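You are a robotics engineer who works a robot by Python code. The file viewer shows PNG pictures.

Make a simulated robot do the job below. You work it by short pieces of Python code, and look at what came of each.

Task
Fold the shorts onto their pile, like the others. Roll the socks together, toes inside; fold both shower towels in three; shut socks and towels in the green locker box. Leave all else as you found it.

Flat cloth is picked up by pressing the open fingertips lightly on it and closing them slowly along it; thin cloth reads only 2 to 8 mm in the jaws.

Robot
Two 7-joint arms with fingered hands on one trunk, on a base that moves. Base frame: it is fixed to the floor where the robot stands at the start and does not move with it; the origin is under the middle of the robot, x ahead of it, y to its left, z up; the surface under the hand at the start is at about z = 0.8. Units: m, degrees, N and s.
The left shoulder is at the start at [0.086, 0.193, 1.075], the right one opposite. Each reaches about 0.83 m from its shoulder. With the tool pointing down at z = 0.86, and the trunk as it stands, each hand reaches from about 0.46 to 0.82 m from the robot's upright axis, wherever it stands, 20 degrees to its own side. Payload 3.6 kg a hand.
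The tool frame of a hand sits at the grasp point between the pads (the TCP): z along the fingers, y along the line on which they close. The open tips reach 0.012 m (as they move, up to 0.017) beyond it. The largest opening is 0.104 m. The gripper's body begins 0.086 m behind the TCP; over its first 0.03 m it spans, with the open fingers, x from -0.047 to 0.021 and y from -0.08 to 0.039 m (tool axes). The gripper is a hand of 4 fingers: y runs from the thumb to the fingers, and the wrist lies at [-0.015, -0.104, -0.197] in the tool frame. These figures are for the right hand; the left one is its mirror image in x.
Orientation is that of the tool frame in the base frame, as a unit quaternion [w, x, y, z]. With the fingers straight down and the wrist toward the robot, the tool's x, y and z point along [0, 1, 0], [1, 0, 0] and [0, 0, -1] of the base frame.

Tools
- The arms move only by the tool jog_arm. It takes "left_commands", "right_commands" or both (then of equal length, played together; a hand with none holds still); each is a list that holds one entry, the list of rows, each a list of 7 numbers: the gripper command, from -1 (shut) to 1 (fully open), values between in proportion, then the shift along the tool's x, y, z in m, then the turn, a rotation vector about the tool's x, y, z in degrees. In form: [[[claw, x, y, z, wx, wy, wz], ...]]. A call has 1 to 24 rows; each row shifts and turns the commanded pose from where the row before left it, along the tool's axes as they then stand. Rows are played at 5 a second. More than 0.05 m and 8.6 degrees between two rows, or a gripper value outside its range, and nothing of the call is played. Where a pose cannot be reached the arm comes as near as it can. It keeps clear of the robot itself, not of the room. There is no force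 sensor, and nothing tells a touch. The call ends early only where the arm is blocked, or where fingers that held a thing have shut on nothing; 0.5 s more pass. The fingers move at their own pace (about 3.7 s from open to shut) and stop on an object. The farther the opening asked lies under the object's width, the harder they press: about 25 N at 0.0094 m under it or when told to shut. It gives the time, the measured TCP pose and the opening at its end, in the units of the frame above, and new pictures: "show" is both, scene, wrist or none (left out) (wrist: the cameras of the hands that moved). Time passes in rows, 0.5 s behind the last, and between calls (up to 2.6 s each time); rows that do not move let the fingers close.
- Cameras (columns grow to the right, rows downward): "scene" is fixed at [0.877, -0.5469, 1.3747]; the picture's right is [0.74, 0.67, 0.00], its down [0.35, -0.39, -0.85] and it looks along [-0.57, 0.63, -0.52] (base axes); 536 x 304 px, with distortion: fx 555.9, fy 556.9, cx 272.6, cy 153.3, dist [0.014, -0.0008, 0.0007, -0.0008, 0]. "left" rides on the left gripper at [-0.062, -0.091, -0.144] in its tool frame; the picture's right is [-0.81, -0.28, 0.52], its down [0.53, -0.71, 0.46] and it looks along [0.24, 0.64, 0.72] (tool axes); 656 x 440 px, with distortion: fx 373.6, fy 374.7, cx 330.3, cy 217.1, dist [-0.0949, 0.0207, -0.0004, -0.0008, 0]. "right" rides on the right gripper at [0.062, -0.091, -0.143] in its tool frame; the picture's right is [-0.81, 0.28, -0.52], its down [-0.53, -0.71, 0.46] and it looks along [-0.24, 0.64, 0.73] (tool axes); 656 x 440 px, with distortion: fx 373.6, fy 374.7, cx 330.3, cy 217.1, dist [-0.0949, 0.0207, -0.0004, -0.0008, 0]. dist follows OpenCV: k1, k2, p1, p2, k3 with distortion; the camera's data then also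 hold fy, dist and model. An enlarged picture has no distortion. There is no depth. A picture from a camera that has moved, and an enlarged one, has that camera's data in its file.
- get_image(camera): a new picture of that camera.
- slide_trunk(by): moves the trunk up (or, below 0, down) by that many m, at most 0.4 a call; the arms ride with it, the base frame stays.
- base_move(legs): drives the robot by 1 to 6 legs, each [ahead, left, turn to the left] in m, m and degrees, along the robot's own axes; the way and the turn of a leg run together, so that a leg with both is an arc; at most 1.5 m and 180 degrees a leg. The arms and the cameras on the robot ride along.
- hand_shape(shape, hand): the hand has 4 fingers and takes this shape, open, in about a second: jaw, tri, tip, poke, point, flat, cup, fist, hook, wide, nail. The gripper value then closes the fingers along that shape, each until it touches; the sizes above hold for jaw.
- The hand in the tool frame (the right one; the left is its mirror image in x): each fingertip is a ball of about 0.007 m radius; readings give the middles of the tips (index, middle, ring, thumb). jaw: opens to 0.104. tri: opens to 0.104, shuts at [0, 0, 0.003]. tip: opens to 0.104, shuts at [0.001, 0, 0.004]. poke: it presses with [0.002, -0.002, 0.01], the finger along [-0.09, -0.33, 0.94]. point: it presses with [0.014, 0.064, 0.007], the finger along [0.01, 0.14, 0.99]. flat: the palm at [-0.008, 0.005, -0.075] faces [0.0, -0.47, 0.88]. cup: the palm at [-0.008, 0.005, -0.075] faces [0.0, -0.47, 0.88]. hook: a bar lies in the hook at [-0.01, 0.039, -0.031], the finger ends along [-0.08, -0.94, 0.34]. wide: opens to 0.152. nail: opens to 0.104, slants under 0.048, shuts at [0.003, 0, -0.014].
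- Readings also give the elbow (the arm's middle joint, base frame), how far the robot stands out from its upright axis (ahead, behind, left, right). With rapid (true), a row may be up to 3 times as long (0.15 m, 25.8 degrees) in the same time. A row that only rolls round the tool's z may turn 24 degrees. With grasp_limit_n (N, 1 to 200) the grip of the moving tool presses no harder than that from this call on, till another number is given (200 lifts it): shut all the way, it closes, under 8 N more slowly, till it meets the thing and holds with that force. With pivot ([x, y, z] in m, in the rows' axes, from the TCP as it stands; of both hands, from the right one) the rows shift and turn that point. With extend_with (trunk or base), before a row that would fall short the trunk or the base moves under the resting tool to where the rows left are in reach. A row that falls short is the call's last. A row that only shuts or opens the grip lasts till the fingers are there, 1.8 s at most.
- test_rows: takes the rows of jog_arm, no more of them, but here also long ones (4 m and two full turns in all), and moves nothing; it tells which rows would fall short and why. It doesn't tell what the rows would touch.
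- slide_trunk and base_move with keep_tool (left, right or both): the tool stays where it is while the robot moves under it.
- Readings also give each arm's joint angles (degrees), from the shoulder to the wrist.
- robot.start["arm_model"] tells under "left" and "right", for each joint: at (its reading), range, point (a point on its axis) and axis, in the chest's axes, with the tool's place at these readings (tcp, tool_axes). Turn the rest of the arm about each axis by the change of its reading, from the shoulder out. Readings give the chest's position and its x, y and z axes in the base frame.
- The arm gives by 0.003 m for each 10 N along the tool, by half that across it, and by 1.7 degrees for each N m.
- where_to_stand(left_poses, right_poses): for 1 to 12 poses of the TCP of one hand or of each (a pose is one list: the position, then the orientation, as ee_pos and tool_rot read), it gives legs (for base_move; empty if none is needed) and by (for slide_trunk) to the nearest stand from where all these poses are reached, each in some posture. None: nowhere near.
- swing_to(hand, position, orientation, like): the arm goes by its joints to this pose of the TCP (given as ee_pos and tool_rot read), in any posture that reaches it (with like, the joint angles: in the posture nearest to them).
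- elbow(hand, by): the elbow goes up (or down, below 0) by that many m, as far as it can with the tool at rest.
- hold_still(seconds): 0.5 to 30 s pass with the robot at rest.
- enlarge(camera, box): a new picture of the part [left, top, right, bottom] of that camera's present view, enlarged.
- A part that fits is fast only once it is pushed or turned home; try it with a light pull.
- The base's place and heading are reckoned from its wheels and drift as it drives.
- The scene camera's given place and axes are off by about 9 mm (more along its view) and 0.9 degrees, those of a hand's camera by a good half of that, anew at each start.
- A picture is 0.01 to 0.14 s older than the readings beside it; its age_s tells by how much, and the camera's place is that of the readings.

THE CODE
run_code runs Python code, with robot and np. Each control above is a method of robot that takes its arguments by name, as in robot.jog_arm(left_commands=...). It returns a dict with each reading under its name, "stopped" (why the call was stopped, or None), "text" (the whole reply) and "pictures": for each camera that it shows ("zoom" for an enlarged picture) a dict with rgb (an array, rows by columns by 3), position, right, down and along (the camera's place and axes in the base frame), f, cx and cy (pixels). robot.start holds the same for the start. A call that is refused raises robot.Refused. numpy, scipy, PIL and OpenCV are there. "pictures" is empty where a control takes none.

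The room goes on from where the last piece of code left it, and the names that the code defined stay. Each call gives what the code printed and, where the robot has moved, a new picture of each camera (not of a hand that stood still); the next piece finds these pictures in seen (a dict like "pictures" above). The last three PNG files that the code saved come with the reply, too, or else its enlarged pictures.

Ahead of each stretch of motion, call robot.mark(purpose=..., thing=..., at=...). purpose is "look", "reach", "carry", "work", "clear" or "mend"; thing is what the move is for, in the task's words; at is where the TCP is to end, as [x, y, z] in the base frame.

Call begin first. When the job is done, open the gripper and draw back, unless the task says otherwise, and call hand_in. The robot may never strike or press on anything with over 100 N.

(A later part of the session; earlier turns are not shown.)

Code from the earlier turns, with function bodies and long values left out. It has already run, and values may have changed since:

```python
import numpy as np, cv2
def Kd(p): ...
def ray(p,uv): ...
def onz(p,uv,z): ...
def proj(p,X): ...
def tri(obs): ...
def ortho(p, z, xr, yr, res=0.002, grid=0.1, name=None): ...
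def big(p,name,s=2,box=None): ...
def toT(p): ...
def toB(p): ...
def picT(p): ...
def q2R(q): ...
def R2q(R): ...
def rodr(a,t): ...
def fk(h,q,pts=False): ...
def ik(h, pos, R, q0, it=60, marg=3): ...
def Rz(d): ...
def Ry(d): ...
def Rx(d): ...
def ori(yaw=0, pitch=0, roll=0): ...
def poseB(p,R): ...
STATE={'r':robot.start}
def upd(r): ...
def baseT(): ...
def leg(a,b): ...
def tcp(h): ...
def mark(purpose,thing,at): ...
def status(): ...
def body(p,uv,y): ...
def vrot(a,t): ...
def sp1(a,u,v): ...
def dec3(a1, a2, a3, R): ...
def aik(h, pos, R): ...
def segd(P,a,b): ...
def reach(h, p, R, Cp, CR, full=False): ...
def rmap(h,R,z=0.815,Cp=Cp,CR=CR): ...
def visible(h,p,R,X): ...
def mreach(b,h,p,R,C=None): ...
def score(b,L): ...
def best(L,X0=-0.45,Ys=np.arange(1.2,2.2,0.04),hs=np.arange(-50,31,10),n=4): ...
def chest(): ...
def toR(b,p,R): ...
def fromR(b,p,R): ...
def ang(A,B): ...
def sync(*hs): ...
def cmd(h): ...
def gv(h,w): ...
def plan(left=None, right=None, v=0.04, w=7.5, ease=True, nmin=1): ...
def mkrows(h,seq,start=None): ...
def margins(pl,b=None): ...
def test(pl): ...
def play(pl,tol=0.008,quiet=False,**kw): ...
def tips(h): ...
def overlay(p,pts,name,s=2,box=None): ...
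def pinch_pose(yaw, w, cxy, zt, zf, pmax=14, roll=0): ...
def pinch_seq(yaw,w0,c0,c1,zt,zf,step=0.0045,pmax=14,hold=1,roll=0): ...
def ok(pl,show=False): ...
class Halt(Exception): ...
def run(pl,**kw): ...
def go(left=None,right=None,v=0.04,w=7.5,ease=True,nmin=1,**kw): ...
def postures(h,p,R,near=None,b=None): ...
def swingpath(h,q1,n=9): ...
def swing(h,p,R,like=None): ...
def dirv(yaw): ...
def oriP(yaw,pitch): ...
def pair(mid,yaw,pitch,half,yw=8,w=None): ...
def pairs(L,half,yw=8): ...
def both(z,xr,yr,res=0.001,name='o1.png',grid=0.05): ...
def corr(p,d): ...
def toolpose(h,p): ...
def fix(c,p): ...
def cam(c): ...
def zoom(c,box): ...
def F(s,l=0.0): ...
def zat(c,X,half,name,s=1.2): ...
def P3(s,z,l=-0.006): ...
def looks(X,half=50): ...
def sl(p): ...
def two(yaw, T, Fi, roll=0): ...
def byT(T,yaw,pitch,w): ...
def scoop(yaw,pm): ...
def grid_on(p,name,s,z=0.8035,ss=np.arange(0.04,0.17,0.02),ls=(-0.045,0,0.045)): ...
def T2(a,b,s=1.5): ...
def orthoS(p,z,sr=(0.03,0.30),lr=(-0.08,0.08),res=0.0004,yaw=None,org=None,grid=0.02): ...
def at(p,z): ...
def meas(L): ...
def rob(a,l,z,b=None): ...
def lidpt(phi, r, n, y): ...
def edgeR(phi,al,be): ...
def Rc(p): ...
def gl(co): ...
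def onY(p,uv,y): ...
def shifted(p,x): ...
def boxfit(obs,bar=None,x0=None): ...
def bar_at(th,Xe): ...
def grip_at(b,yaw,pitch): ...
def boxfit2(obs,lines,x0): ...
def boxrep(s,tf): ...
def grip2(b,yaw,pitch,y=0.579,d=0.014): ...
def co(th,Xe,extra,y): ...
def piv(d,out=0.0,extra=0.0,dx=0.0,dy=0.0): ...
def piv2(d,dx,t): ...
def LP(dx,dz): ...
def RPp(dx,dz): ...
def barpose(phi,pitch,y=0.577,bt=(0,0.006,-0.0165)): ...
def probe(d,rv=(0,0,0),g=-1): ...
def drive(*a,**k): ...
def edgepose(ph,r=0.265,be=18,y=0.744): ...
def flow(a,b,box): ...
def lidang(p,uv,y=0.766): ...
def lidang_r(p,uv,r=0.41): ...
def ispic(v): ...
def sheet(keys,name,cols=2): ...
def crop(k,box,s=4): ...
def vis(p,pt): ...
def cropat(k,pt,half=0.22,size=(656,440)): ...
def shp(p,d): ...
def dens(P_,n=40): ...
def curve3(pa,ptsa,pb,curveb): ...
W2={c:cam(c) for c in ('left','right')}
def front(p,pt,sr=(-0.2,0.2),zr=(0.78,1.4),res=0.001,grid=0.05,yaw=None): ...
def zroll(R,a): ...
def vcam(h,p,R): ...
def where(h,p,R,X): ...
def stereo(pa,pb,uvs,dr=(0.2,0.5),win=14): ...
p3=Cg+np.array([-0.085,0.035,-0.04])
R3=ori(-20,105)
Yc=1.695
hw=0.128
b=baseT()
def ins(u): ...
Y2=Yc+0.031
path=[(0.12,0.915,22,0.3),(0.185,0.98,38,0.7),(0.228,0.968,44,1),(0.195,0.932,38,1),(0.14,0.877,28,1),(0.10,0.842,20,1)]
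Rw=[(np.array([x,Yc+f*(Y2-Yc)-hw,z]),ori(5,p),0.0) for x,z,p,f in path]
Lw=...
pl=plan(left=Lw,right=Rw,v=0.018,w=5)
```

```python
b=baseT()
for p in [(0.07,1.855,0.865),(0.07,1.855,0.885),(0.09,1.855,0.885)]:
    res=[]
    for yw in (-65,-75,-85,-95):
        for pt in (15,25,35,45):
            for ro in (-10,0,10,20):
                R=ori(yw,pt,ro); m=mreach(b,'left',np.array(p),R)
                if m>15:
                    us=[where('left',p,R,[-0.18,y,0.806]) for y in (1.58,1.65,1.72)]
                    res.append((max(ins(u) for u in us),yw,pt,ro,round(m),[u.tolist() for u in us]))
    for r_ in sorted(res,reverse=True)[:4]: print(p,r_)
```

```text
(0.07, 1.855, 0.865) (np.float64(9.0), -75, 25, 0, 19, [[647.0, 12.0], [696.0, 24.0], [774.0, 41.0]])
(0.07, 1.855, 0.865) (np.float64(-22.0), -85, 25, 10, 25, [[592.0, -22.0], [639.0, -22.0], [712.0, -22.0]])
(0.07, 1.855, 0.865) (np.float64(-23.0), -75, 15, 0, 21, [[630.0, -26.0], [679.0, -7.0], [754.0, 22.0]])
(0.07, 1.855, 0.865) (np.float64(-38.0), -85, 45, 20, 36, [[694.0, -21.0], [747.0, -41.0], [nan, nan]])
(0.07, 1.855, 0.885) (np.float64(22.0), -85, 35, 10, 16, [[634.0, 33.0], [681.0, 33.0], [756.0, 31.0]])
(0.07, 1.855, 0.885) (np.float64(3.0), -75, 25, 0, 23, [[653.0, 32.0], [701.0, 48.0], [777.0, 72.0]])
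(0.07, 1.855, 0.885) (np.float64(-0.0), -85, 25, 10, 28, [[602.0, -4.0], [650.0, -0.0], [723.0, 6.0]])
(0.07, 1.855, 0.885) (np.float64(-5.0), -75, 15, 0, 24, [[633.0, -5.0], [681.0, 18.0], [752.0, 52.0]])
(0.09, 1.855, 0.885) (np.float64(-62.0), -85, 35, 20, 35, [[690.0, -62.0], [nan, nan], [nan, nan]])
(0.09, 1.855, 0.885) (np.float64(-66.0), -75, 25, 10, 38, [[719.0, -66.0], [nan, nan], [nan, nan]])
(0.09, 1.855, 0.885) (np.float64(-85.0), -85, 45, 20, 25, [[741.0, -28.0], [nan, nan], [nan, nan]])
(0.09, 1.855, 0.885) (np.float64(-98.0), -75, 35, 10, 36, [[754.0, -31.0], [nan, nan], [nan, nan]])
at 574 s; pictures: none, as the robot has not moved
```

```python
p=(0.05,1.855,0.878); res=[]
for yw in (-75,-80,-85,-90,-95):
    for pt in (20,25,30,35):
        for ro in (-5,0,5,10):
            R=ori(yw,pt,ro); m=mreach(b,'left',np.array(p),R)
            if m>17:
                us=[where('left',p,R,[-0.18,y,0.806]) for y in (1.58,1.65,1.72)]
                res.append((max(ins(u) for u in us),yw,pt,ro,round(m),[u.tolist() for u in us]))
res=sorted(res,reverse=True); print(res[:3])
_,yw,pt,ro,_,_=res[0]
Lw=[(np.array([0.075,1.855,0.868]),ori(-55,24,0),0.0),(np.array(p),ori(yw,pt,ro),0.0)]
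Rw=[(np.array([0.07,1.60,0.858]),ori(5,18),0.0),(np.array([0.05,1.60,0.865]),ori(5,14),0.0)]
pl=plan(left=Lw,right=Rw,v=0.018,w=6.5)
if ok(pl,True):
    mark('look','white shower towel',p); run(pl)
status()
T1={c:cam(c) for c in ('left','right')}
both(0.806,(-0.25,0.35),(1.45,1.98),0.001,'o1.png',0.05)
```

```text
[(np.float64(60.0), -90, 35, 10, 19, [[579.0, 60.0], [617.0, 60.0], [674.0, 59.0]]), (np.float64(59.0), -85, 35, 5, 19, [[597.0, 71.0], [636.0, 75.0], [695.0, 81.0]]), (np.float64(54.0), -80, 30, 0, 25, [[602.0, 66.0], [643.0, 77.0], [702.0, 93.0]])]
left 10 rows, margins [60, 61, 59, 54, 52, 50, 47, 40, 29, 17]
right 10 rows, margins [57, 57, 54, 53, 52, 51, 50, 50, 50, 50]
left at [0.0496 1.8545 0.8781] err [-0.4 -0.5  0.1] mm 0.3 deg, width 0.0047
right at [0.0505 1.6003 0.866 ] err [0.5 0.3 1. ] mm 0.1 deg, width 0.0047
t 577.1 base [-0.6305  1.7171  0.    ] chest [-0.5624  1.7192  1.0868] trunk [-0.305, 0.231]
left [0.0496 1.8545 0.8781] z [ 0.1786 -0.5644 -0.8059] y [-0.002  -0.8193  0.5733] w 0.0047 q [104.5, 17.9, -22.9, 21.8, 100.1, -90.3, -98.1] elb [-0.2532  1.9968  1.001 ]
right [0.0505 1.6003 0.866 ] z [ 0.2433  0.0213 -0.9697] y [0.9661 0.0836 0.2442] w 0.0047 q [109.2, 37.9, -76.9, 93.6, 37.2, -62.7, 57.8] elb [-0.2895  1.3568  1.015 ]
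at 577 s; pictures: scene, right, left, o1.png
```

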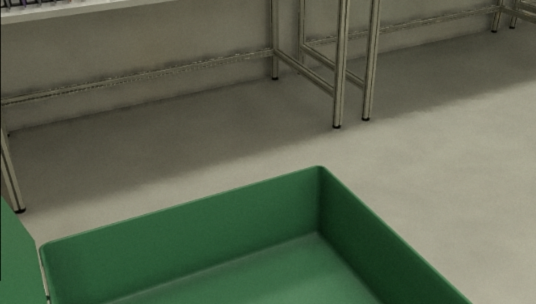

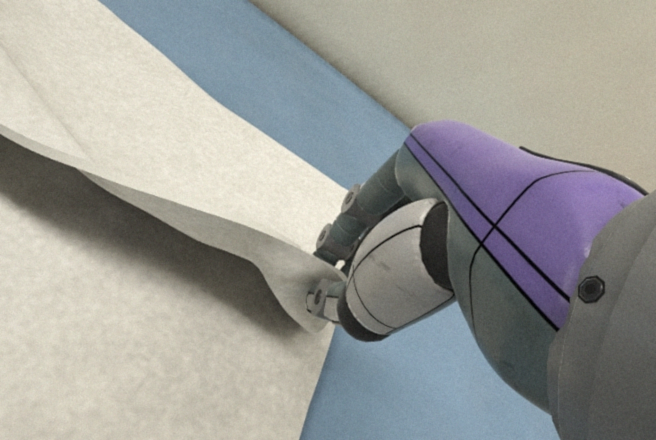

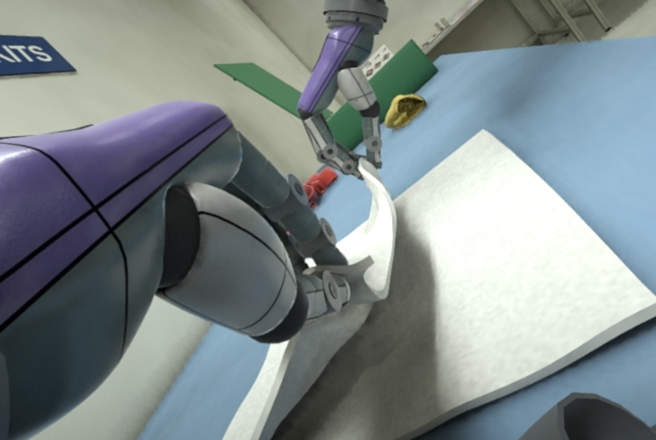

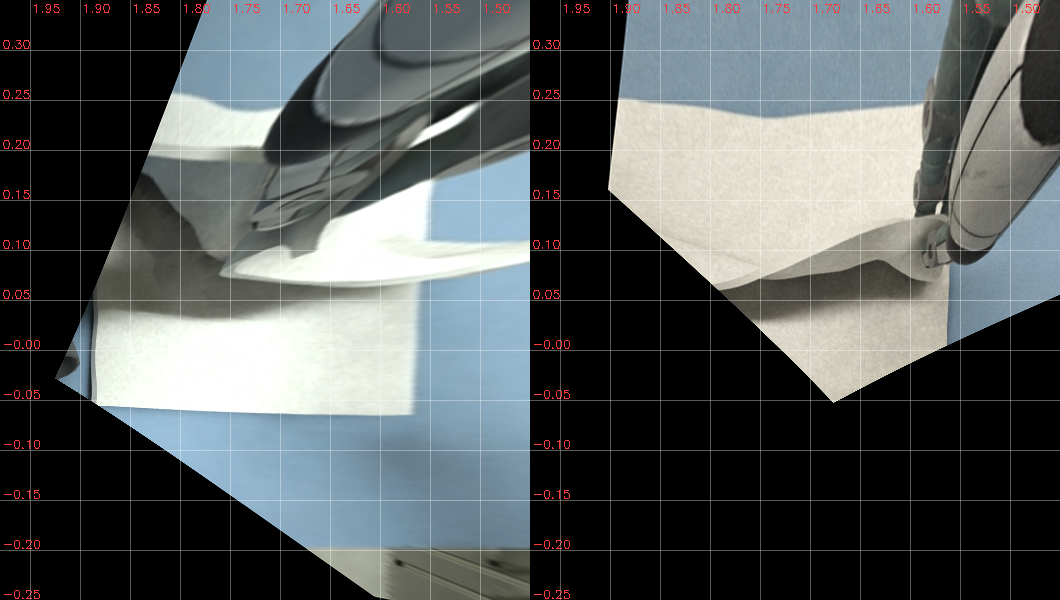

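```python
print('tail',onz(T1['left'],(484,129),0.806),onz(T1['left'],(655,292),0.806))
from scipy.spatial.transform import Rotation as Rot
def jq(h): return np.array(STATE['r'][h+'_joint angles'],float)
def myfk(h,q):
    m=robot.start['arm_model'][h]; R=np.eye(3); t=np.zeros(3); P=[];A=[]
    for i in range(7):
        p=np.array(m['point'][i]); a=np.array(m['axis'][i]); a=a/np.linalg.norm(a)
        P.append(R@p+t); A.append(R@a)
        Ri=Rot.from_rotvec(a*np.radians(q[i]-m['at'][i])).as_matrix()
        t=t+R@(p-Ri@p); R=R@Ri
    return R@np.array(m['tcp'])+t, R@np.array(m['tool_axes']).T, np.array(P), np.array(A)
def chestT(b=None):
    b=baseT() if b is None else b
    Cp_,CR_=chest(); Rb_=Rz(b[2]); return np.array([b[0],b[1],0])+Rb_@Cp_, Rb_@CR_
def track(h,q,poses,b=None,wrot=1.0,n=8):
    o,Rc_=chestT(b); q=np.array(q,float); out=[]
    rg=np.array(robot.start['arm_model'][h]['range'])
    for (p,R) in poses:
        pc=Rc_.T@(np.array(p)-o); Rt=Rc_.T@R
        p0,R0_,_,_=myfk(h,q); rv=Rot.from_matrix(Rt@R0_.T).as_rotvec()
        for s in np.linspace(0,1,n+1)[1:]:
            pt=p0+s*(pc-p0); Rs=Rot.from_rotvec(s*rv).as_matrix()@R0_
            for it in range(4):
                pp,RR_,P,A=myfk(h,q); J=np.vstack([np.cross(A,pp-P).T,A.T])
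                e=np.r_[pt-pp,Rot.from_matrix(Rs@RR_.T).as_rotvec()]
                q=np.clip(q+np.degrees(J.T@np.linalg.solve(J@J.T+1e-5*np.eye(6),e)),rg[:,0],rg[:,1])
        out.append((np.round(q),np.round(o+Rc_@myfk(h,q)[2][3],3)))
    return out
print(track('left',[124.9,90.2,-85.1,112.6,90.2,-14.2,2.0],[((0.14,1.92,1.13),zroll(ori(-48,75),-25))],(-0.4467,1.7319,0.3),n=30),'actual [69.7,63.4,-21.6,117.1,38.2,-7.2,62.9] [-0.2565 2.1989 0.971]')
print(track('left',[110.3,11.5,-26.7,42.1,53.9,-34.9,-21.0],[((0.16,1.823,0.945),ori(-31,24)),((0.075,1.823,0.862),ori(-37,16))],(-0.5528,1.7031,0),n=15)[-1],'actual [77.1,35.1,-30.8,100.6,54.4,-65.4,-0.7] [-0.2673 2.0619 0.9]')
print(track('left',[87.2,24.7,-32.0,66.3,62.6,-49.3,-23.4],[((0.075,1.855,0.868),ori(-55,24,0)),((0.05,1.855,0.878),ori(-90,35,10))],n=15)[-1],'actual',jq('left'))
print(track('left',[64.7,36.5,-12.4,129.5,13.3,-36.1,71.9],[(p3,R3)],(-0.6296,1.7296,0.4),n=30)[-1],'actual [55.0,-20.4,-14.8,108.3,-53.4,11.5,43.6] [-0.4163 1.8076 0.816]')
```

```text
tail [-0.0647  1.5745  0.806 ] [-0.0562  1.8802  0.806 ]
[(array([ 70.,  63., -22., 118.,  34.,  -8.,  67.]), array([-0.254,  2.201,  0.971]))] actual [69.7,63.4,-21.6,117.1,38.2,-7.2,62.9] [-0.2565 2.1989 0.971]
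(array([ 78.,  34., -31.,  99.,  54., -66.,  -1.]), array([-0.266,  2.061,  0.9  ])) actual [77.1,35.1,-30.8,100.6,54.4,-65.4,-0.7] [-0.2673 2.0619 0.9]
(array([106.,  18., -24.,  20., 100., -91., -99.]), array([-0.252,  1.995,  1.006])) actual [104.5  17.9 -22.9  21.8 100.1 -90.3 -98.1]
(array([ 55., -20., -15., 108., -53.,  11.,  43.]), array([-0.415,  1.81 ,  0.816])) actual [55.0,-20.4,-14.8,108.3,-53.4,11.5,43.6] [-0.4163 1.8076 0.816]
at 577 s; pictures: none, as the robot has not moved
```

```python
EDGE=-0.205
def armclear(h,q,b=None):
    o,Rc_=chestT(b); pp,RR_,P,A=myfk(h,q); E=o+Rc_@P[3]; Wr=o+Rc_@P[5]; S=o+Rc_@P[1]
    pts=np.vstack([np.linspace(E,Wr,8),np.linspace(S,E,5)])
    d=np.hypot(np.maximum(EDGE-pts[:,0],0),np.maximum(pts[:,2]-0.8015,0))
    return d.min(),E
def guard(h,wps,b=None,q=None,show=True):
    q=jq(h) if q is None else q
    o=track(h,q,[(w[0],w[1]) for w in wps],b,n=6)
    cl=[round(armclear(h,x[0],b)[0],3) for x in o]
    rg=np.array(robot.start['arm_model'][h]['range']); mg=[int(np.minimum(x[0]-rg[:,0],rg[:,1]-x[0]).min()) for x in o]
    if show: print(h,'clear',cl,'margin',mg,'last q',o[-1][0],o[-1][1])
    return min(cl),o[-1][0]
print('blocked case',armclear('left',[64.7,36.5,-12.4,129.5,13.3,-36.1,71.9],(-0.4467,1.7319,0.3)))
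Yr,Yl=1.603,1.860
L1=[(np.array([0.09,Yl,0.92]),ori(-60,33,3),0.0),(np.array([0.15,Yl,0.98]),ori(-35,35),0.0)]
R1=[(np.array([0.09,Yr,0.915]),ori(5,20),0.0),(np.array([0.15,Yr,0.98]),ori(5,30),0.0)]
_,ql=guard('left',L1); _,qr=guard('right',R1)
b2=(-0.53,1.717,0)
path=[(0.295,0.955,40),(0.255,0.928,35),(0.21,0.885,28),(0.175,0.85,20),(0.16,0.838,18)]
R2=[(np.array([x,Yr,z]),ori(5,p),0.0) for x,z,p in path]
L2=[(np.array([x+0.012,Yl,z]),ori(yw,p),0.0) for (x,z,p),yw in zip(path,(-30,-40,-50,-58,-60))]
guard('left',L2,b2,ql); guard('right',R2,b2,qr)
```

```text
blocked case (np.float64(0.07012029691155454), array([-0.2094,  2.1084,  0.8715]))
left clear [np.float64(0.168), np.float64(0.187)] margin [48, 47] last q [ 99.  24. -29.  61.  70. -49. -27.] [-0.271  2.025  0.977]
right clear [np.float64(0.239), np.float64(0.255)] margin [56, 53] last q [117.  30. -73.  75.  33. -51.  52.] [-0.262  1.396  1.049]
left clear [np.float64(0.195), np.float64(0.177), np.float64(0.163), np.float64(0.159), np.float64(0.15)] margin [37, 42, 44, 46, 46] last q [ 94.  24. -31.  52.  84. -69. -56.] [-0.181  2.025  0.951]
right clear [np.float64(0.217), np.float64(0.204), np.float64(0.197), np.float64(0.193), np.float64(0.19)] margin [48, 53, 57, 54, 51] last q [104.  37. -76.  93.  28. -58.  61.] [-0.194  1.36   0.99 ]
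at 577 s; pictures: none, as the robot has not moved
```

```python
pl=plan(left=L1,right=R1,v=0.02,w=7)
if ok(pl):
    mark('work','white shower towel',(0.16,1.73,0.838)); run(pl)
    drive((-0.53,1.717,0))
    pl=plan(left=L2,right=R2,v=0.014,w=5)
    if ok(pl): run(pl)
status()
both(0.82,(-0.05,0.4),(1.45,1.98),0.0008,'o1.png',0.05)
```

```text
left at [0.1503 1.8597 0.9802] err [ 0.3 -0.3  0.2] mm 0.4 deg, width 0.0047
right at [0.1503 1.6035 0.9809] err [0.3 0.5 0.9] mm 0.3 deg, width 0.0051
legs [[0.101, -0.0, 0.0]] base [-0.5329  1.7208  0.1   ]
left at [0.1707 1.8596 0.8393] err [-1.3 -0.4  1.3] mm 0.3 deg, width 0.0047
right at [0.1591 1.6033 0.8377] err [-0.9  0.3 -0.3] mm 0.2 deg, width 0.0047
t 586.6 base [-0.5325  1.7209  0.1   ] chest [-0.4637  1.7188  1.0882] trunk [-0.306, 0.23]
left [0.1707 1.8596 0.8393] z [ 0.1544 -0.2639 -0.9521] y [ 0.4785 -0.8231  0.3058] w 0.0047 q [93.7, 23.8, -30.8, 52.5, 83.2, -69.1, -55.7] elb [-0.1821  2.0237  0.952 ]
right [0.1591 1.6033 0.8377] z [ 0.3116  0.0266 -0.9498] y [0.9462 0.0827 0.3128] w 0.0047 q [102.7, 36.8, -74.8, 92.3, 27.5, -58.5, 60.4] elb [-0.1957  1.3622  0.987 ]
at 587 s; pictures: scene, right, left, o1.png
```

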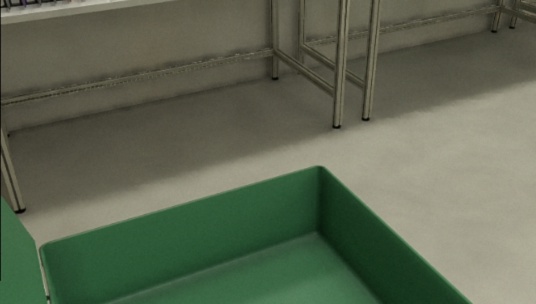

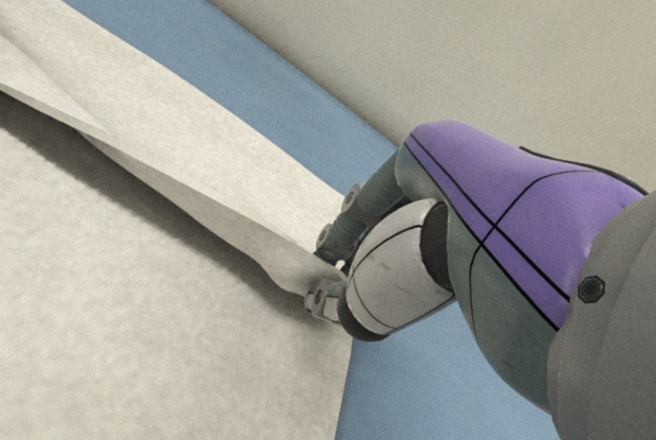

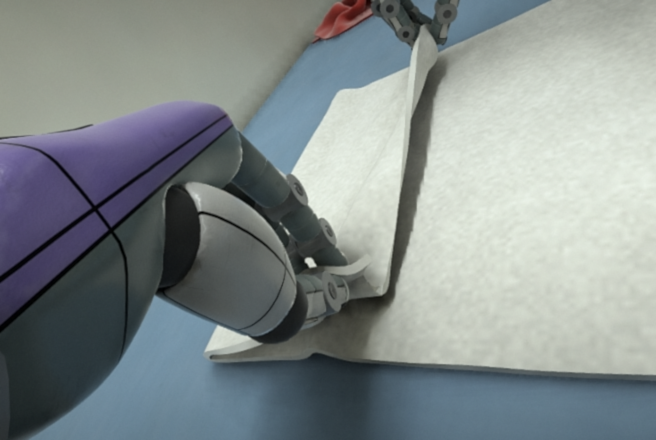

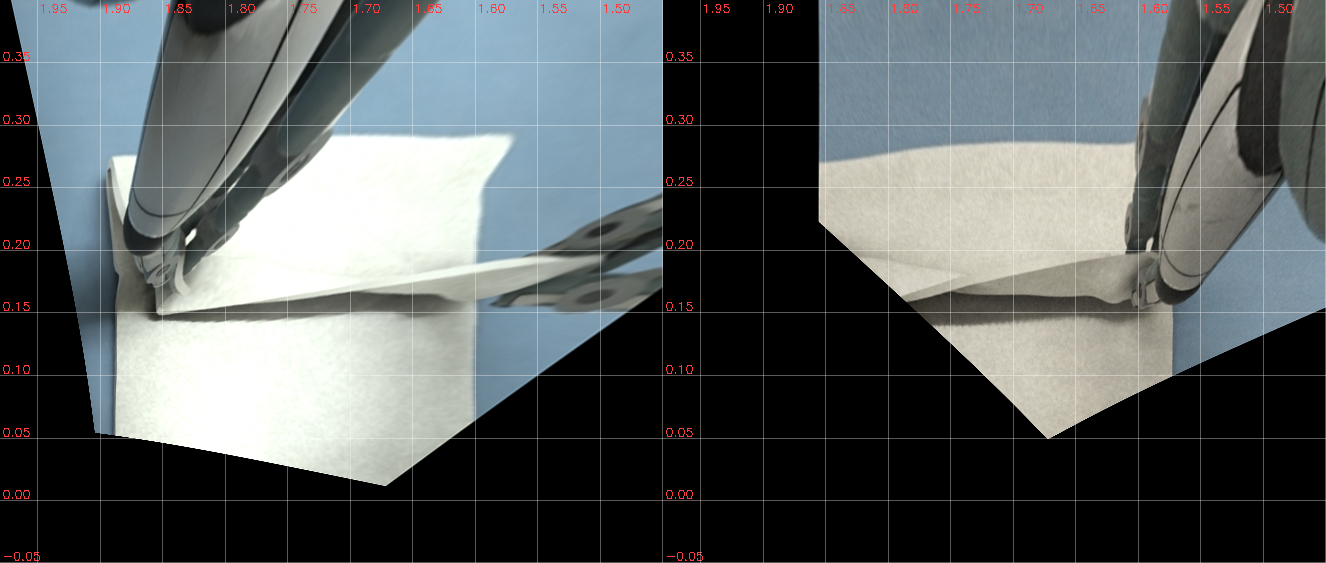

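```python
print('left crease',onY(cam('left'),(205,353),1.886))
RLr=ori(-65,20); RRr=ori(5,24)
pl0_=np.array([0.156,1.867,0.823]); pr0_=np.array([0.149,1.605,0.825])
hl=np.r_[dirv(-65),0]; hr=np.r_[dirv(5),0]
L3=[(pl0_,RLr,0.0)]; R3=[(pr0_,RRr,0.0)]
L4=[(pl0_-0.016*hl+[0,0,0.001],RLr,0.036)]; R4_=[(pr0_-0.016*hr+[0,0,0.002],RRr,0.036)]
L5=[(pl0_-0.022*hl+[0,0,0.035],RLr,0.045)]; R5=[(pr0_-0.022*hr+[0,0,0.035],RRr,0.045)]
guard('left',L3+L4+L5); guard('right',R3+R4_+R5)
pl=plan(left=L3,right=R3,v=0.008,w=3)
if ok(pl):
    run(pl)
    mark('clear','white shower towel',R5[0][0])
    run(plan(left=L4,right=R4_,v=0.003,nmin=7))
    run(plan(left=L5,right=R5,v=0.012))
both(0.812,(-0.05,0.4),(1.45,1.98),0.0008,'o1.png',0.05)
```

```text
left crease [0.2956 1.886  0.807 ]
left clear [np.float64(0.144), np.float64(0.137), np.float64(0.149)] margin [43, 42, 40] last q [ 92.  28. -28.  56.  89. -75. -60.] [-0.194  2.047  0.952]
right clear [np.float64(0.161), np.float64(0.162), np.float64(0.182)] margin [47, 42, 39] last q [100.  42. -73. 105.  19. -62.  67.] [-0.215  1.338  0.983]
left at [0.1548 1.8666 0.8241] err [-1.2 -0.4  1.1] mm 0.2 deg, width 0.0047
right at [0.148  1.6052 0.825 ] err [-1.   0.2  0. ] mm 0.2 deg, width 0.0047
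left at [0.1479 1.8815 0.8251] err [-1.3 -0.   1.1] mm 0.3 deg, width 0.0339
right at [0.132  1.6032 0.8266] err [-1.  -0.4 -0.4] mm 0.2 deg, width 0.0339
left at [0.1457 1.8861 0.8589] err [-1.  -0.9  0.9] mm 0.3 deg, width 0.0433
right at [0.1258 1.6031 0.8596] err [-1.3  0.  -0.4] mm 0.2 deg, width 0.0437
at 592 s; pictures: scene, right, left, o1.png
```

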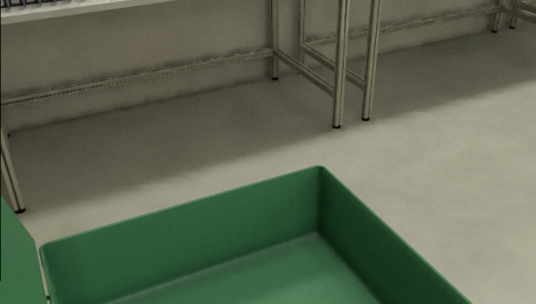

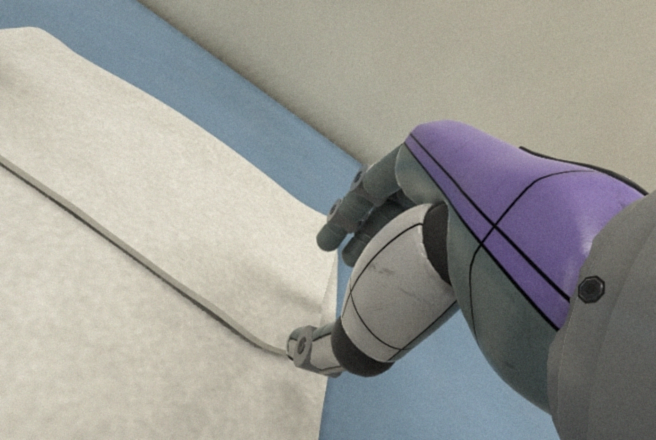

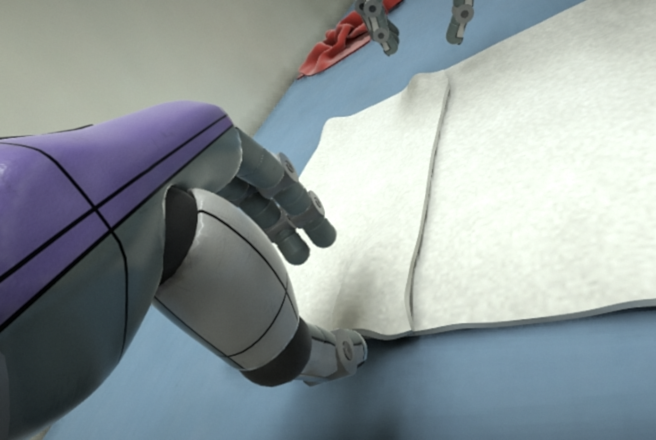

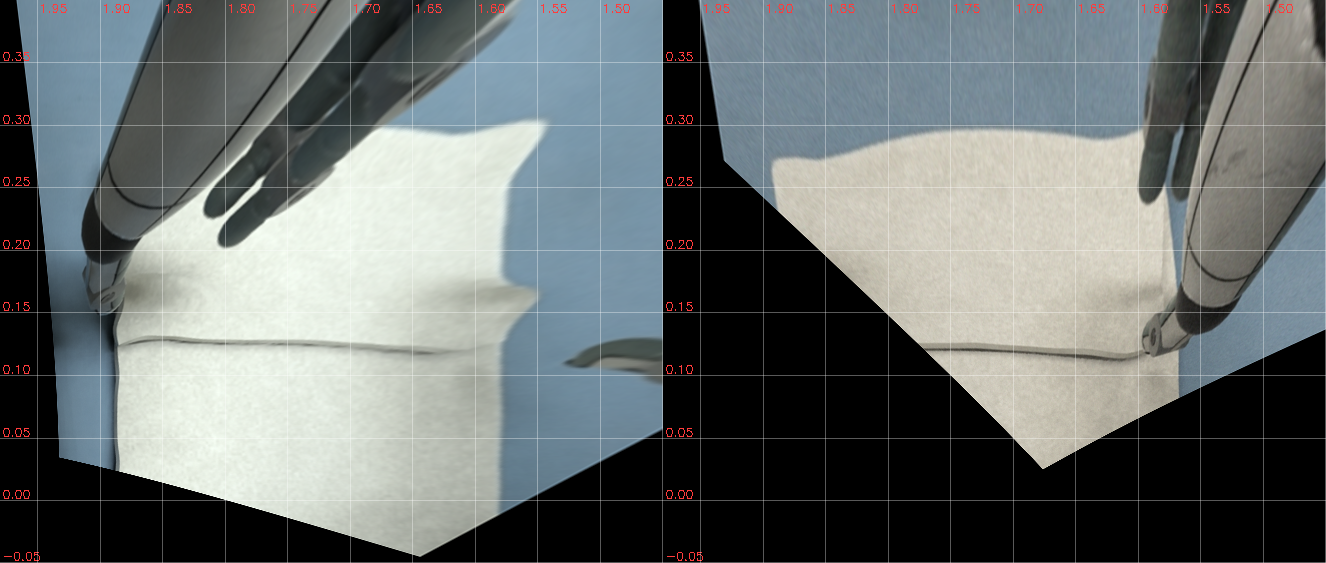

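```python
L1=[(np.array([0.06,1.87,0.895]),ori(-35,12),0.05),(np.array([-0.045,1.856,0.865]),ori(-2,5),0.05)]
R1=[(np.array([0.05,1.603,0.89]),ori(3,12),0.05),(np.array([-0.055,1.603,0.865]),ori(-2,5),0.05)]
c1,ql=guard('left',L1); c2,qr=guard('right',R1)
guard('left',[(np.array([-0.05,1.856,0.815]),ori(-2,10))],q=ql); guard('right',[(np.array([-0.06,1.603,0.815]),ori(-2,10))],q=qr)
pl=plan(left=L1,right=R1,v=0.03,w=7); print(ok(pl,True))
```

```text
left clear [np.float64(0.142), np.float64(0.124)] margin [36, 9] last q [  76.   42.  -40.  135.   32. -102.   55.] [-0.267  2.104  0.907]
right clear [np.float64(0.21), np.float64(0.199)] margin [26, 8] last q [102.  48. -72. 136.  39. -96.  80.] [-0.231  1.313  1.   ]
left clear [np.float64(0.131)] margin [7] last q [ 66.  45. -45. 137.  19. -91.  58.] [-0.305  2.119  0.888]
right clear [np.float64(0.175)] margin [6] last q [ 95.  49. -79. 138.  22. -92.  84.] [-0.248  1.308  0.972]
left 11 rows, margins [53, 61, 55, 46, 38, 31, 25, 19, 15, 10, 9]
right 11 rows, margins [37, 34, 31, 29, 26, 23, 20, 16, 13, 9, 7]
True
at 592 s; pictures: scene
```

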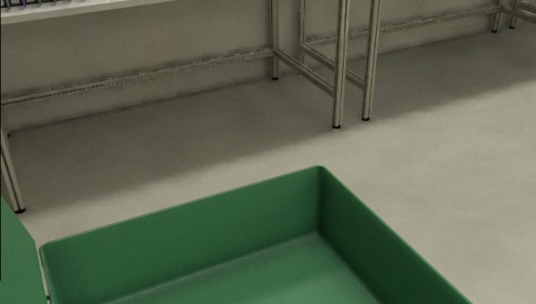

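```python
mark('reach','white shower towel',(-0.05,1.73,0.865))
drive((-0.595,1.728,0))
L1=[(np.array([0.02,1.87,0.885]),ori(-32,12),0.05),(np.array([-0.045,1.856,0.86]),ori(-2,5),0.05)]
R1=[(np.array([0.005,1.603,0.875]),ori(2,13),0.05),(np.array([-0.055,1.603,0.86]),ori(-2,5),0.05)]
c1,ql=guard('left',L1); c2,qr=guard('right',R1)
pl=plan(left=L1,right=R1,v=0.03,w=7)
if min(c1,c2)>0.09 and ok(pl): run(pl)
F2={c:cam(c) for c in ('left','right')}
both(0.8065,(-0.15,0.35),(1.48,1.98),0.0008,'o1.png',0.05)
za=zoom('left',(300,250,520,440)); zb=zoom('right',(136,250,356,440)); sheet([za,zb],'a.png')
```

```text
legs [[-0.063, 0.007, -0.1]] base [-0.5939  1.7306 -0.4   ]
left clear [np.float64(0.165), np.float64(0.146)] margin [40, 19] last q [ 80.  36. -41. 121.  30. -96.  49.] [-0.305  2.087  0.908]
right clear [np.float64(0.214), np.float64(0.214)] margin [29, 21] last q [103.  46. -72. 123.  39. -88.  72.] [-0.286  1.328  1.002]
left at [-0.0441  1.8561  0.8591] err [ 0.9  0.1 -0.9] mm 0.4 deg, width 0.0491
right at [-0.054   1.6033  0.8599] err [ 1.   0.3 -0.1] mm 0.2 deg, width 0.0491
at 596 s; pictures: scene, right, left, o1.png, a.png
```

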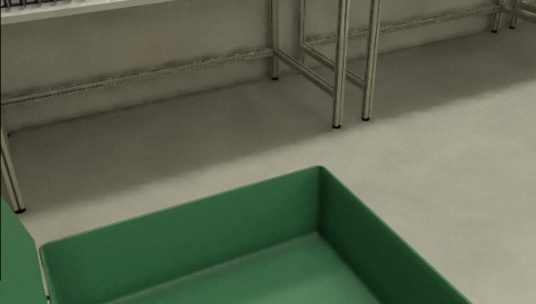

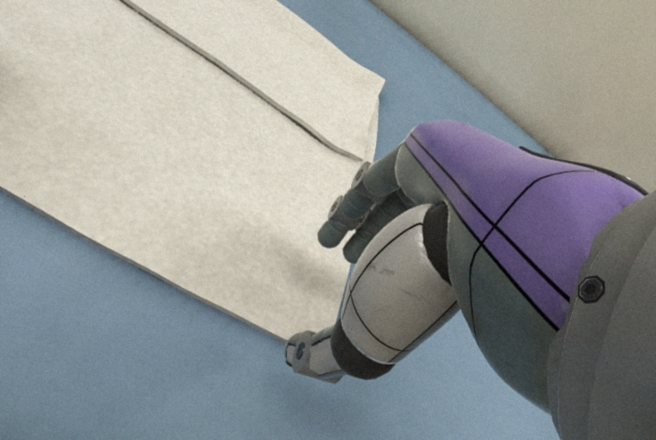

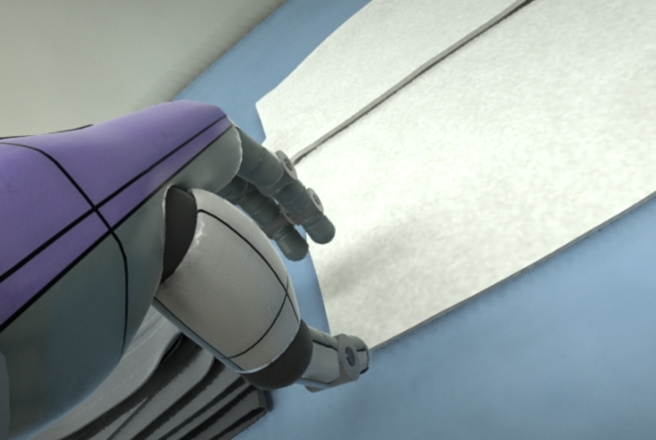

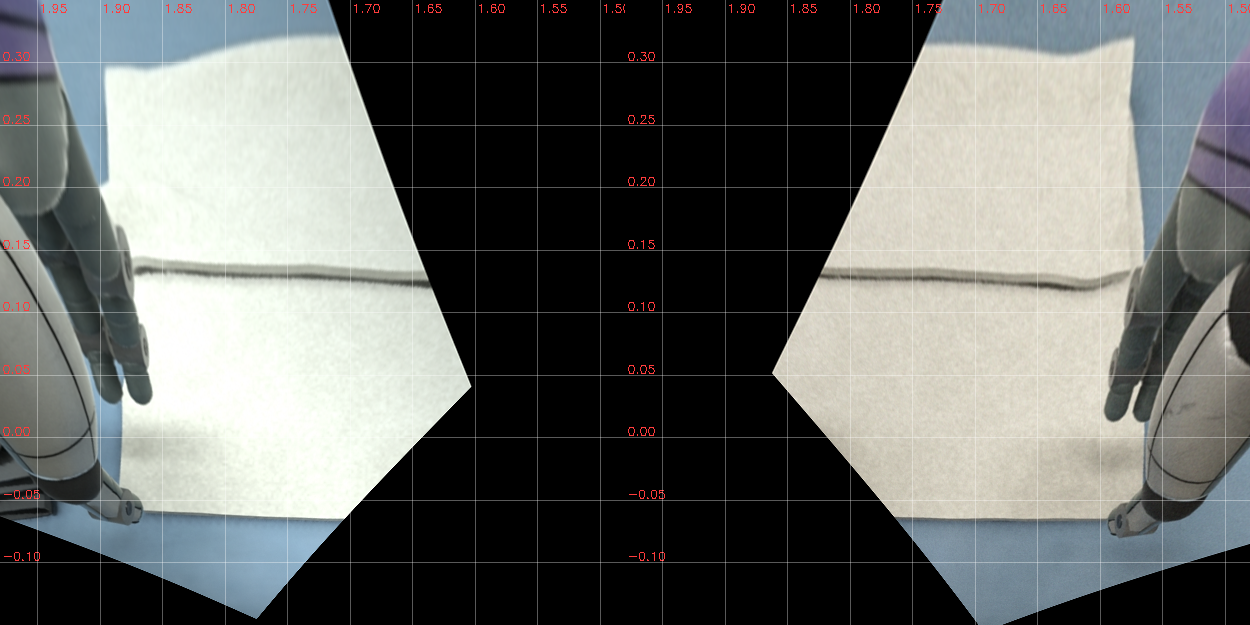

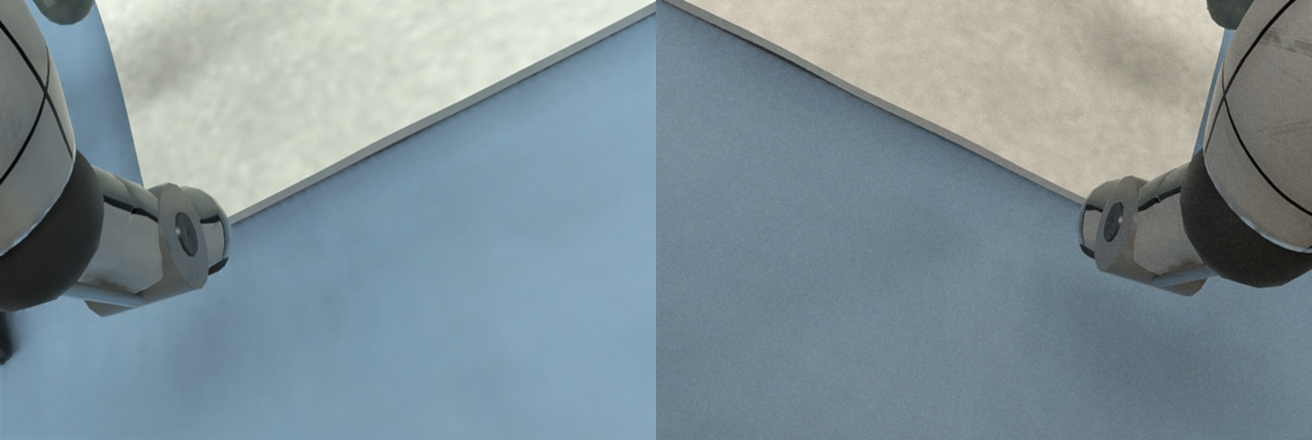

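```python
def tailpinch(yaw,th,w0=0.05,adv=0.006,zt=0.807,zf=0.812):
    d=dirv(yaw); th=np.array(th)
    return pinch_seq(yaw,w0,th+d*(w0/2+0.007),th+d*(adv+0.009),zt,zf,step=0.004,pmax=14,hold=2)
SL=tailpinch(-2,(-0.0695,1.851)); SR=tailpinch(-1,(-0.0775,1.598))
guard('left',[SL[0],SL[-1]]); guard('right',[SR[0],SR[-1]])
up=np.array([0,0,0.012])
pl=plan(left=[(SL[0][0]+up,SL[0][1],0.05),SL[0]],right=[(SR[0][0]+up,SR[0][1],0.05),SR[0]],v=0.009)
if ok(pl):
    mark('reach','white shower towel',SR[0][0]); run(pl)
print(tips('left'),tips('right'))
za=zoom('left',(250,170,450,400)); zb=zoom('right',(206,170,406,400)); sheet([za,zb],'a.png')
```

```text
left clear [np.float64(0.136), np.float64(0.142)] margin [25, 18] last q [ 67.  39. -44. 126.  14. -85.  53.] [-0.349  2.098  0.874]
right clear [np.float64(0.192), np.float64(0.179)] margin [24, 16] last q [ 94.  50. -76. 128.  19. -82.  78.] [-0.313  1.314  0.97 ]
left at [-0.0375  1.8506  0.8152] err [0.4 0.7 2.1] mm 0.2 deg, width 0.0491
right at [-0.0454  1.5976  0.815 ] err [0.5 0.2 1.9] mm 0.4 deg, width 0.0491
[[-0.0053  1.8432  0.8148]
 [-0.0044  1.8612  0.8138]
 [-0.0049  1.877   0.8172]
 [-0.0703  1.8516  0.8092]] [[-0.0131  1.6032  0.8145]
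 [-0.0138  1.5855  0.8134]
 [-0.0136  1.5704  0.8178]
 [-0.0777  1.5981  0.8081]]
at 598 s; pictures: scene, right, left, a.png
```

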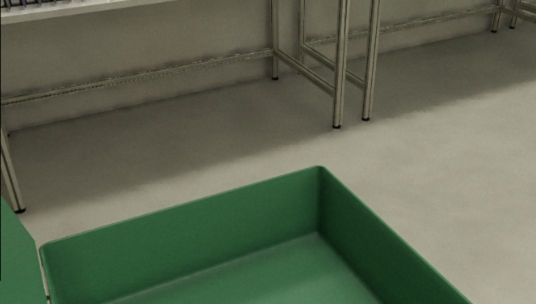

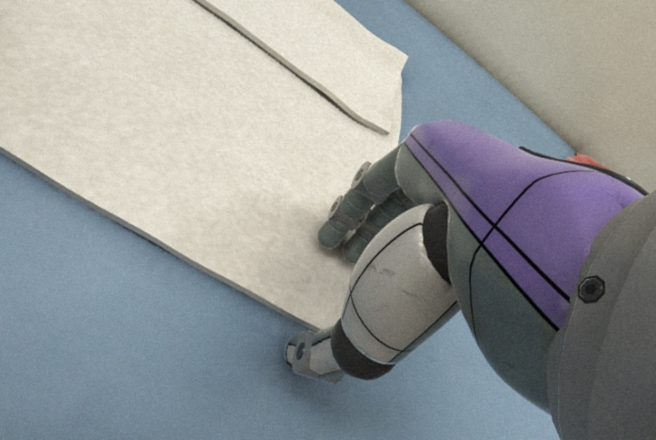

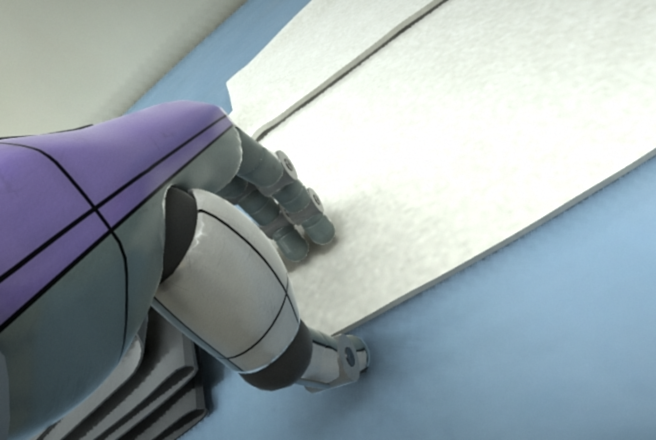

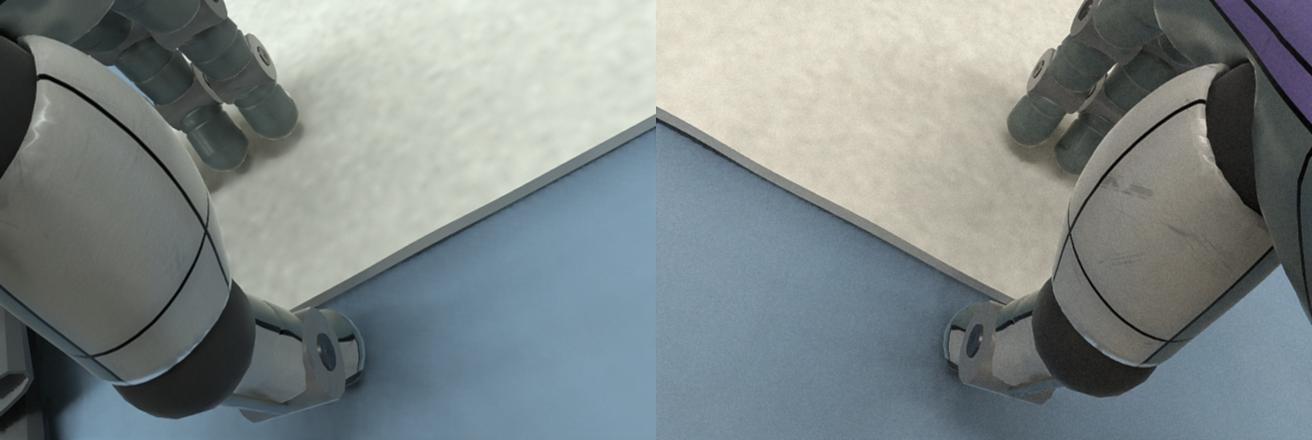

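```python
pl=plan(left=SL[1:],right=SR[1:],v=0.02,w=7,ease=False)
if ok(pl,True): run(pl,grasp_limit_n=10)
print(tips('left'),tips('right'))
za=zoom('left',(250,170,450,400)); zb=zoom('right',(206,170,406,400)); sheet([za,zb],'a.png')
```

```text
left 10 rows, margins [25, 24, 24, 23, 22, 20, 19, 18, 17, 17]
right 10 rows, margins [24, 23, 22, 21, 20, 19, 17, 16, 16, 16]
left at [-0.0544  1.8512  0.8133] err [ 0.9  0.7 -0.4] mm 0.2 deg, width 0.0097
right at [-0.0625  1.5982  0.8143] err [0.9 0.5 0.6] mm 0.3 deg, width 0.0
[[-0.0437  1.8453  0.8141]
 [-0.0434  1.8617  0.8126]
 [-0.0463  1.8796  0.8144]
 [-0.06    1.8503  0.8105]] [[-0.0565  1.6059  0.8103]
 [-0.0595  1.5879  0.8111]
 [-0.0624  1.5711  0.8134]
 [-0.0641  1.5982  0.8107]]
at 601 s; pictures: scene, right, left, a.png
```

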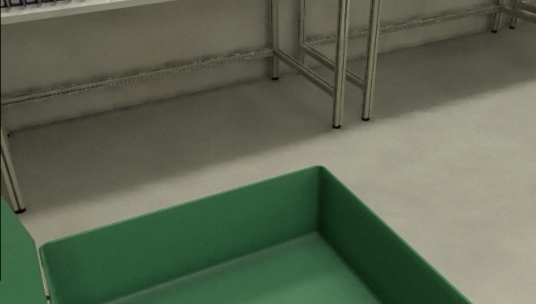

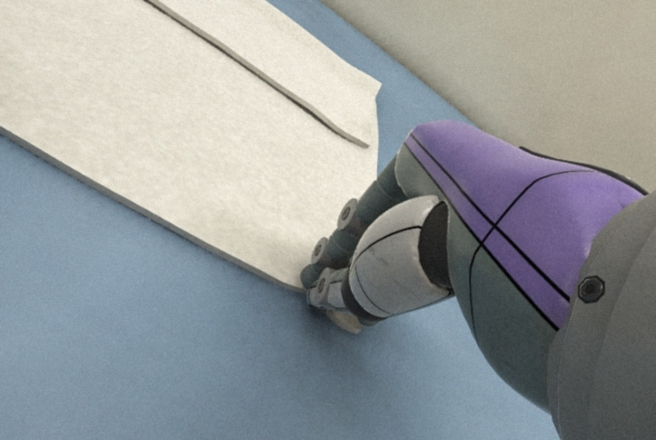

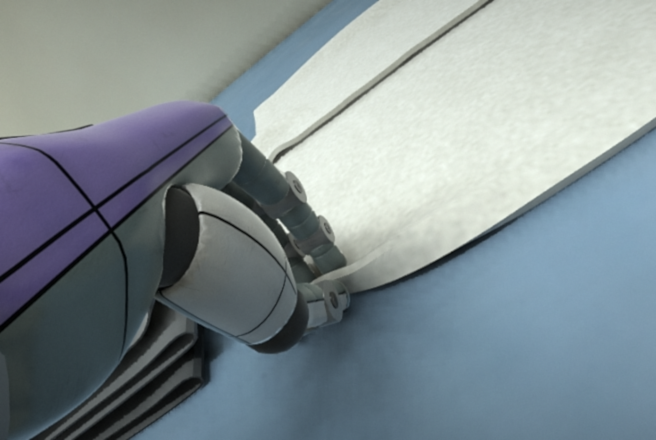

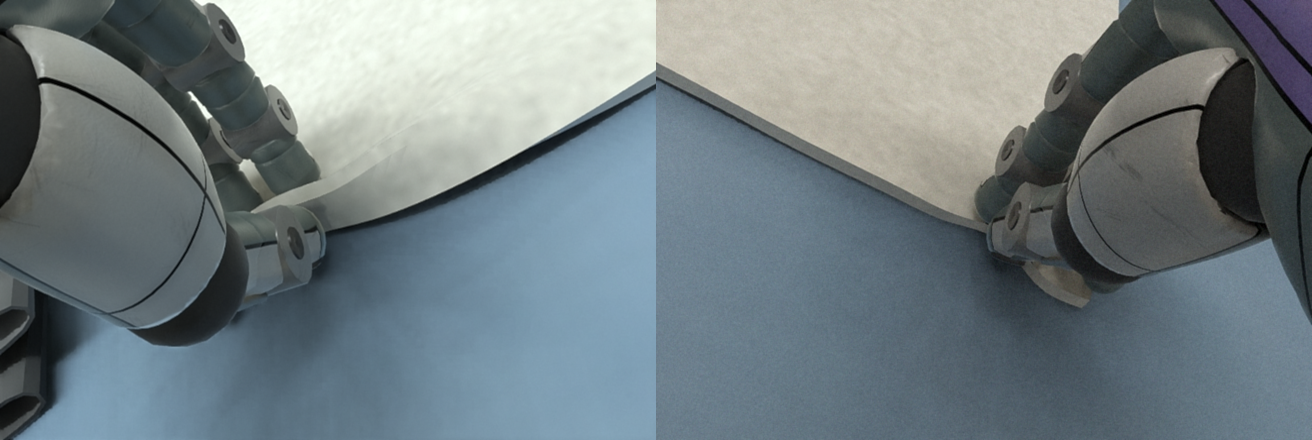

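```python
pL0,RL0=tcp('left'); pR0,RR0=tcp('right')
L1=[(pL0+[0,0,0.015],RL0,0.0),(pL0+[0.008,-0.003,0.05],RL0,0.0),(pL0+[0.02,-0.008,0.095],ori(-2,10),0.0)]
R1=[(pR0+[0,0,0.018],RR0,0.012),(np.array([-0.075,1.63,0.84]),ori(3,22),0.03),(np.array([-0.08,1.675,0.838]),ori(8,30),0.04)]
guard('left',L1); guard('right',R1)
pl=plan(left=L1,right=R1,v=0.014,w=5)
if ok(pl,True):
    mark('mend','white shower towel',R1[-1][0]); run(pl)
F3={c:cam(c) for c in ('left','right')}
```

```text
left clear [np.float64(0.148), np.float64(0.147), np.float64(0.139)] margin [17, 17, 15] last q [  84.   32.  -39.  122.   28. -100.   48.] [-0.284  2.07   0.917]
right clear [np.float64(0.194), np.float64(0.186), np.float64(0.166)] margin [15, 10, 10] last q [ 91.  42. -83. 134.  -4. -84.  81.] [-0.297  1.346  0.942]
left 10 rows, margins [17, 17, 16, 16, 16, 17, 18, 19, 21, 21]
right 10 rows, margins [15, 15, 14, 12, 11, 10, 9, 9, 9, 10]
left at [-0.0339  1.8431  0.9068] err [ 0.5 -0.1 -1.5] mm 0.2 deg, width 0.0094
right at [-0.0786  1.6753  0.8385] err [1.4 0.3 0.5] mm 0.2 deg, width 0.0386
at 604 s; pictures: scene, right, left
```

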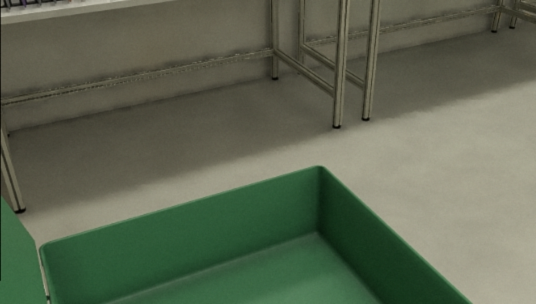

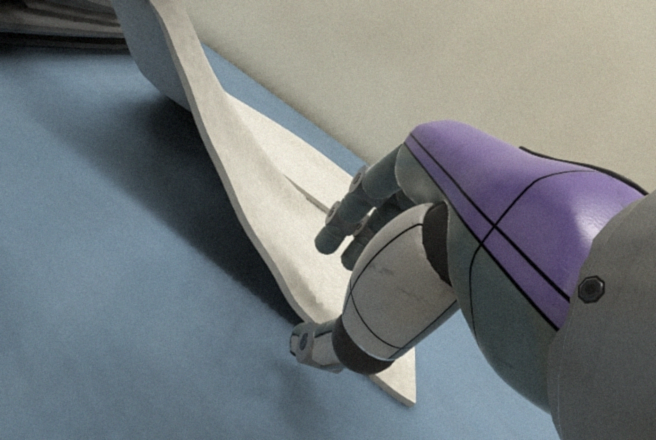

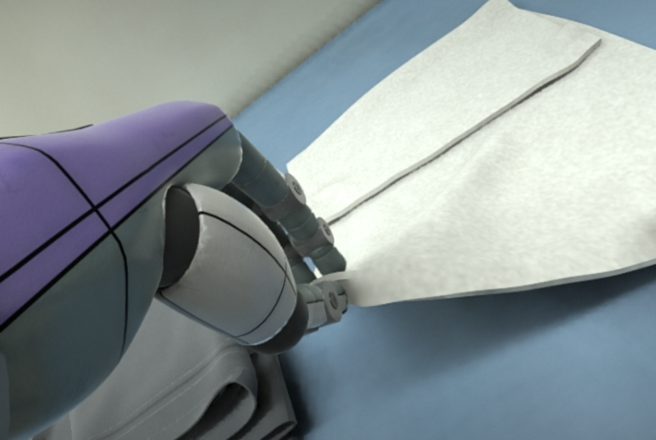

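```python
E=curve3(F3['right'],[(155,0),(178,60),(200,118),(222,175),(245,228),(270,265),(295,305)],F3['left'],[(355,305),(400,301),(450,296),(500,290),(560,282),(610,274),(655,264)])
for u in [(295,308),(372,376),(414,405)]: print(u,np.round(onz(F3['right'],u,0.804),4))
both(0.8065,(-0.15,0.35),(1.48,1.98),0.0008,'o1.png',0.05)
```

```text
(155, 0) [-0.0511  1.8279  0.8975] 0.0002 [370. 304.]
(178, 60) [-0.0552  1.8013  0.8804] 0.0002 [440. 297.]
(200, 118) [-0.0587  1.7758  0.8636] 0.0 [504. 289.]
(222, 175) [-0.0616  1.7503  0.8466] 0.0002 [563. 281.]
(245, 228) [-0.0637  1.7251  0.8303] 0.0001 [616. 273.]
(270, 265) [-0.0653  1.7042  0.8208] 0.0015 [655. 264.]
(295, 305) [-0.0545  1.6858  0.7984] 0.0106 [655. 264.]
(295, 308) [-0.059  1.676  0.804]
(372, 376) [-0.073   1.6193  0.804 ]
(414, 405) [-0.0746  1.5883  0.804 ]
at 604 s; pictures: o1.png
```

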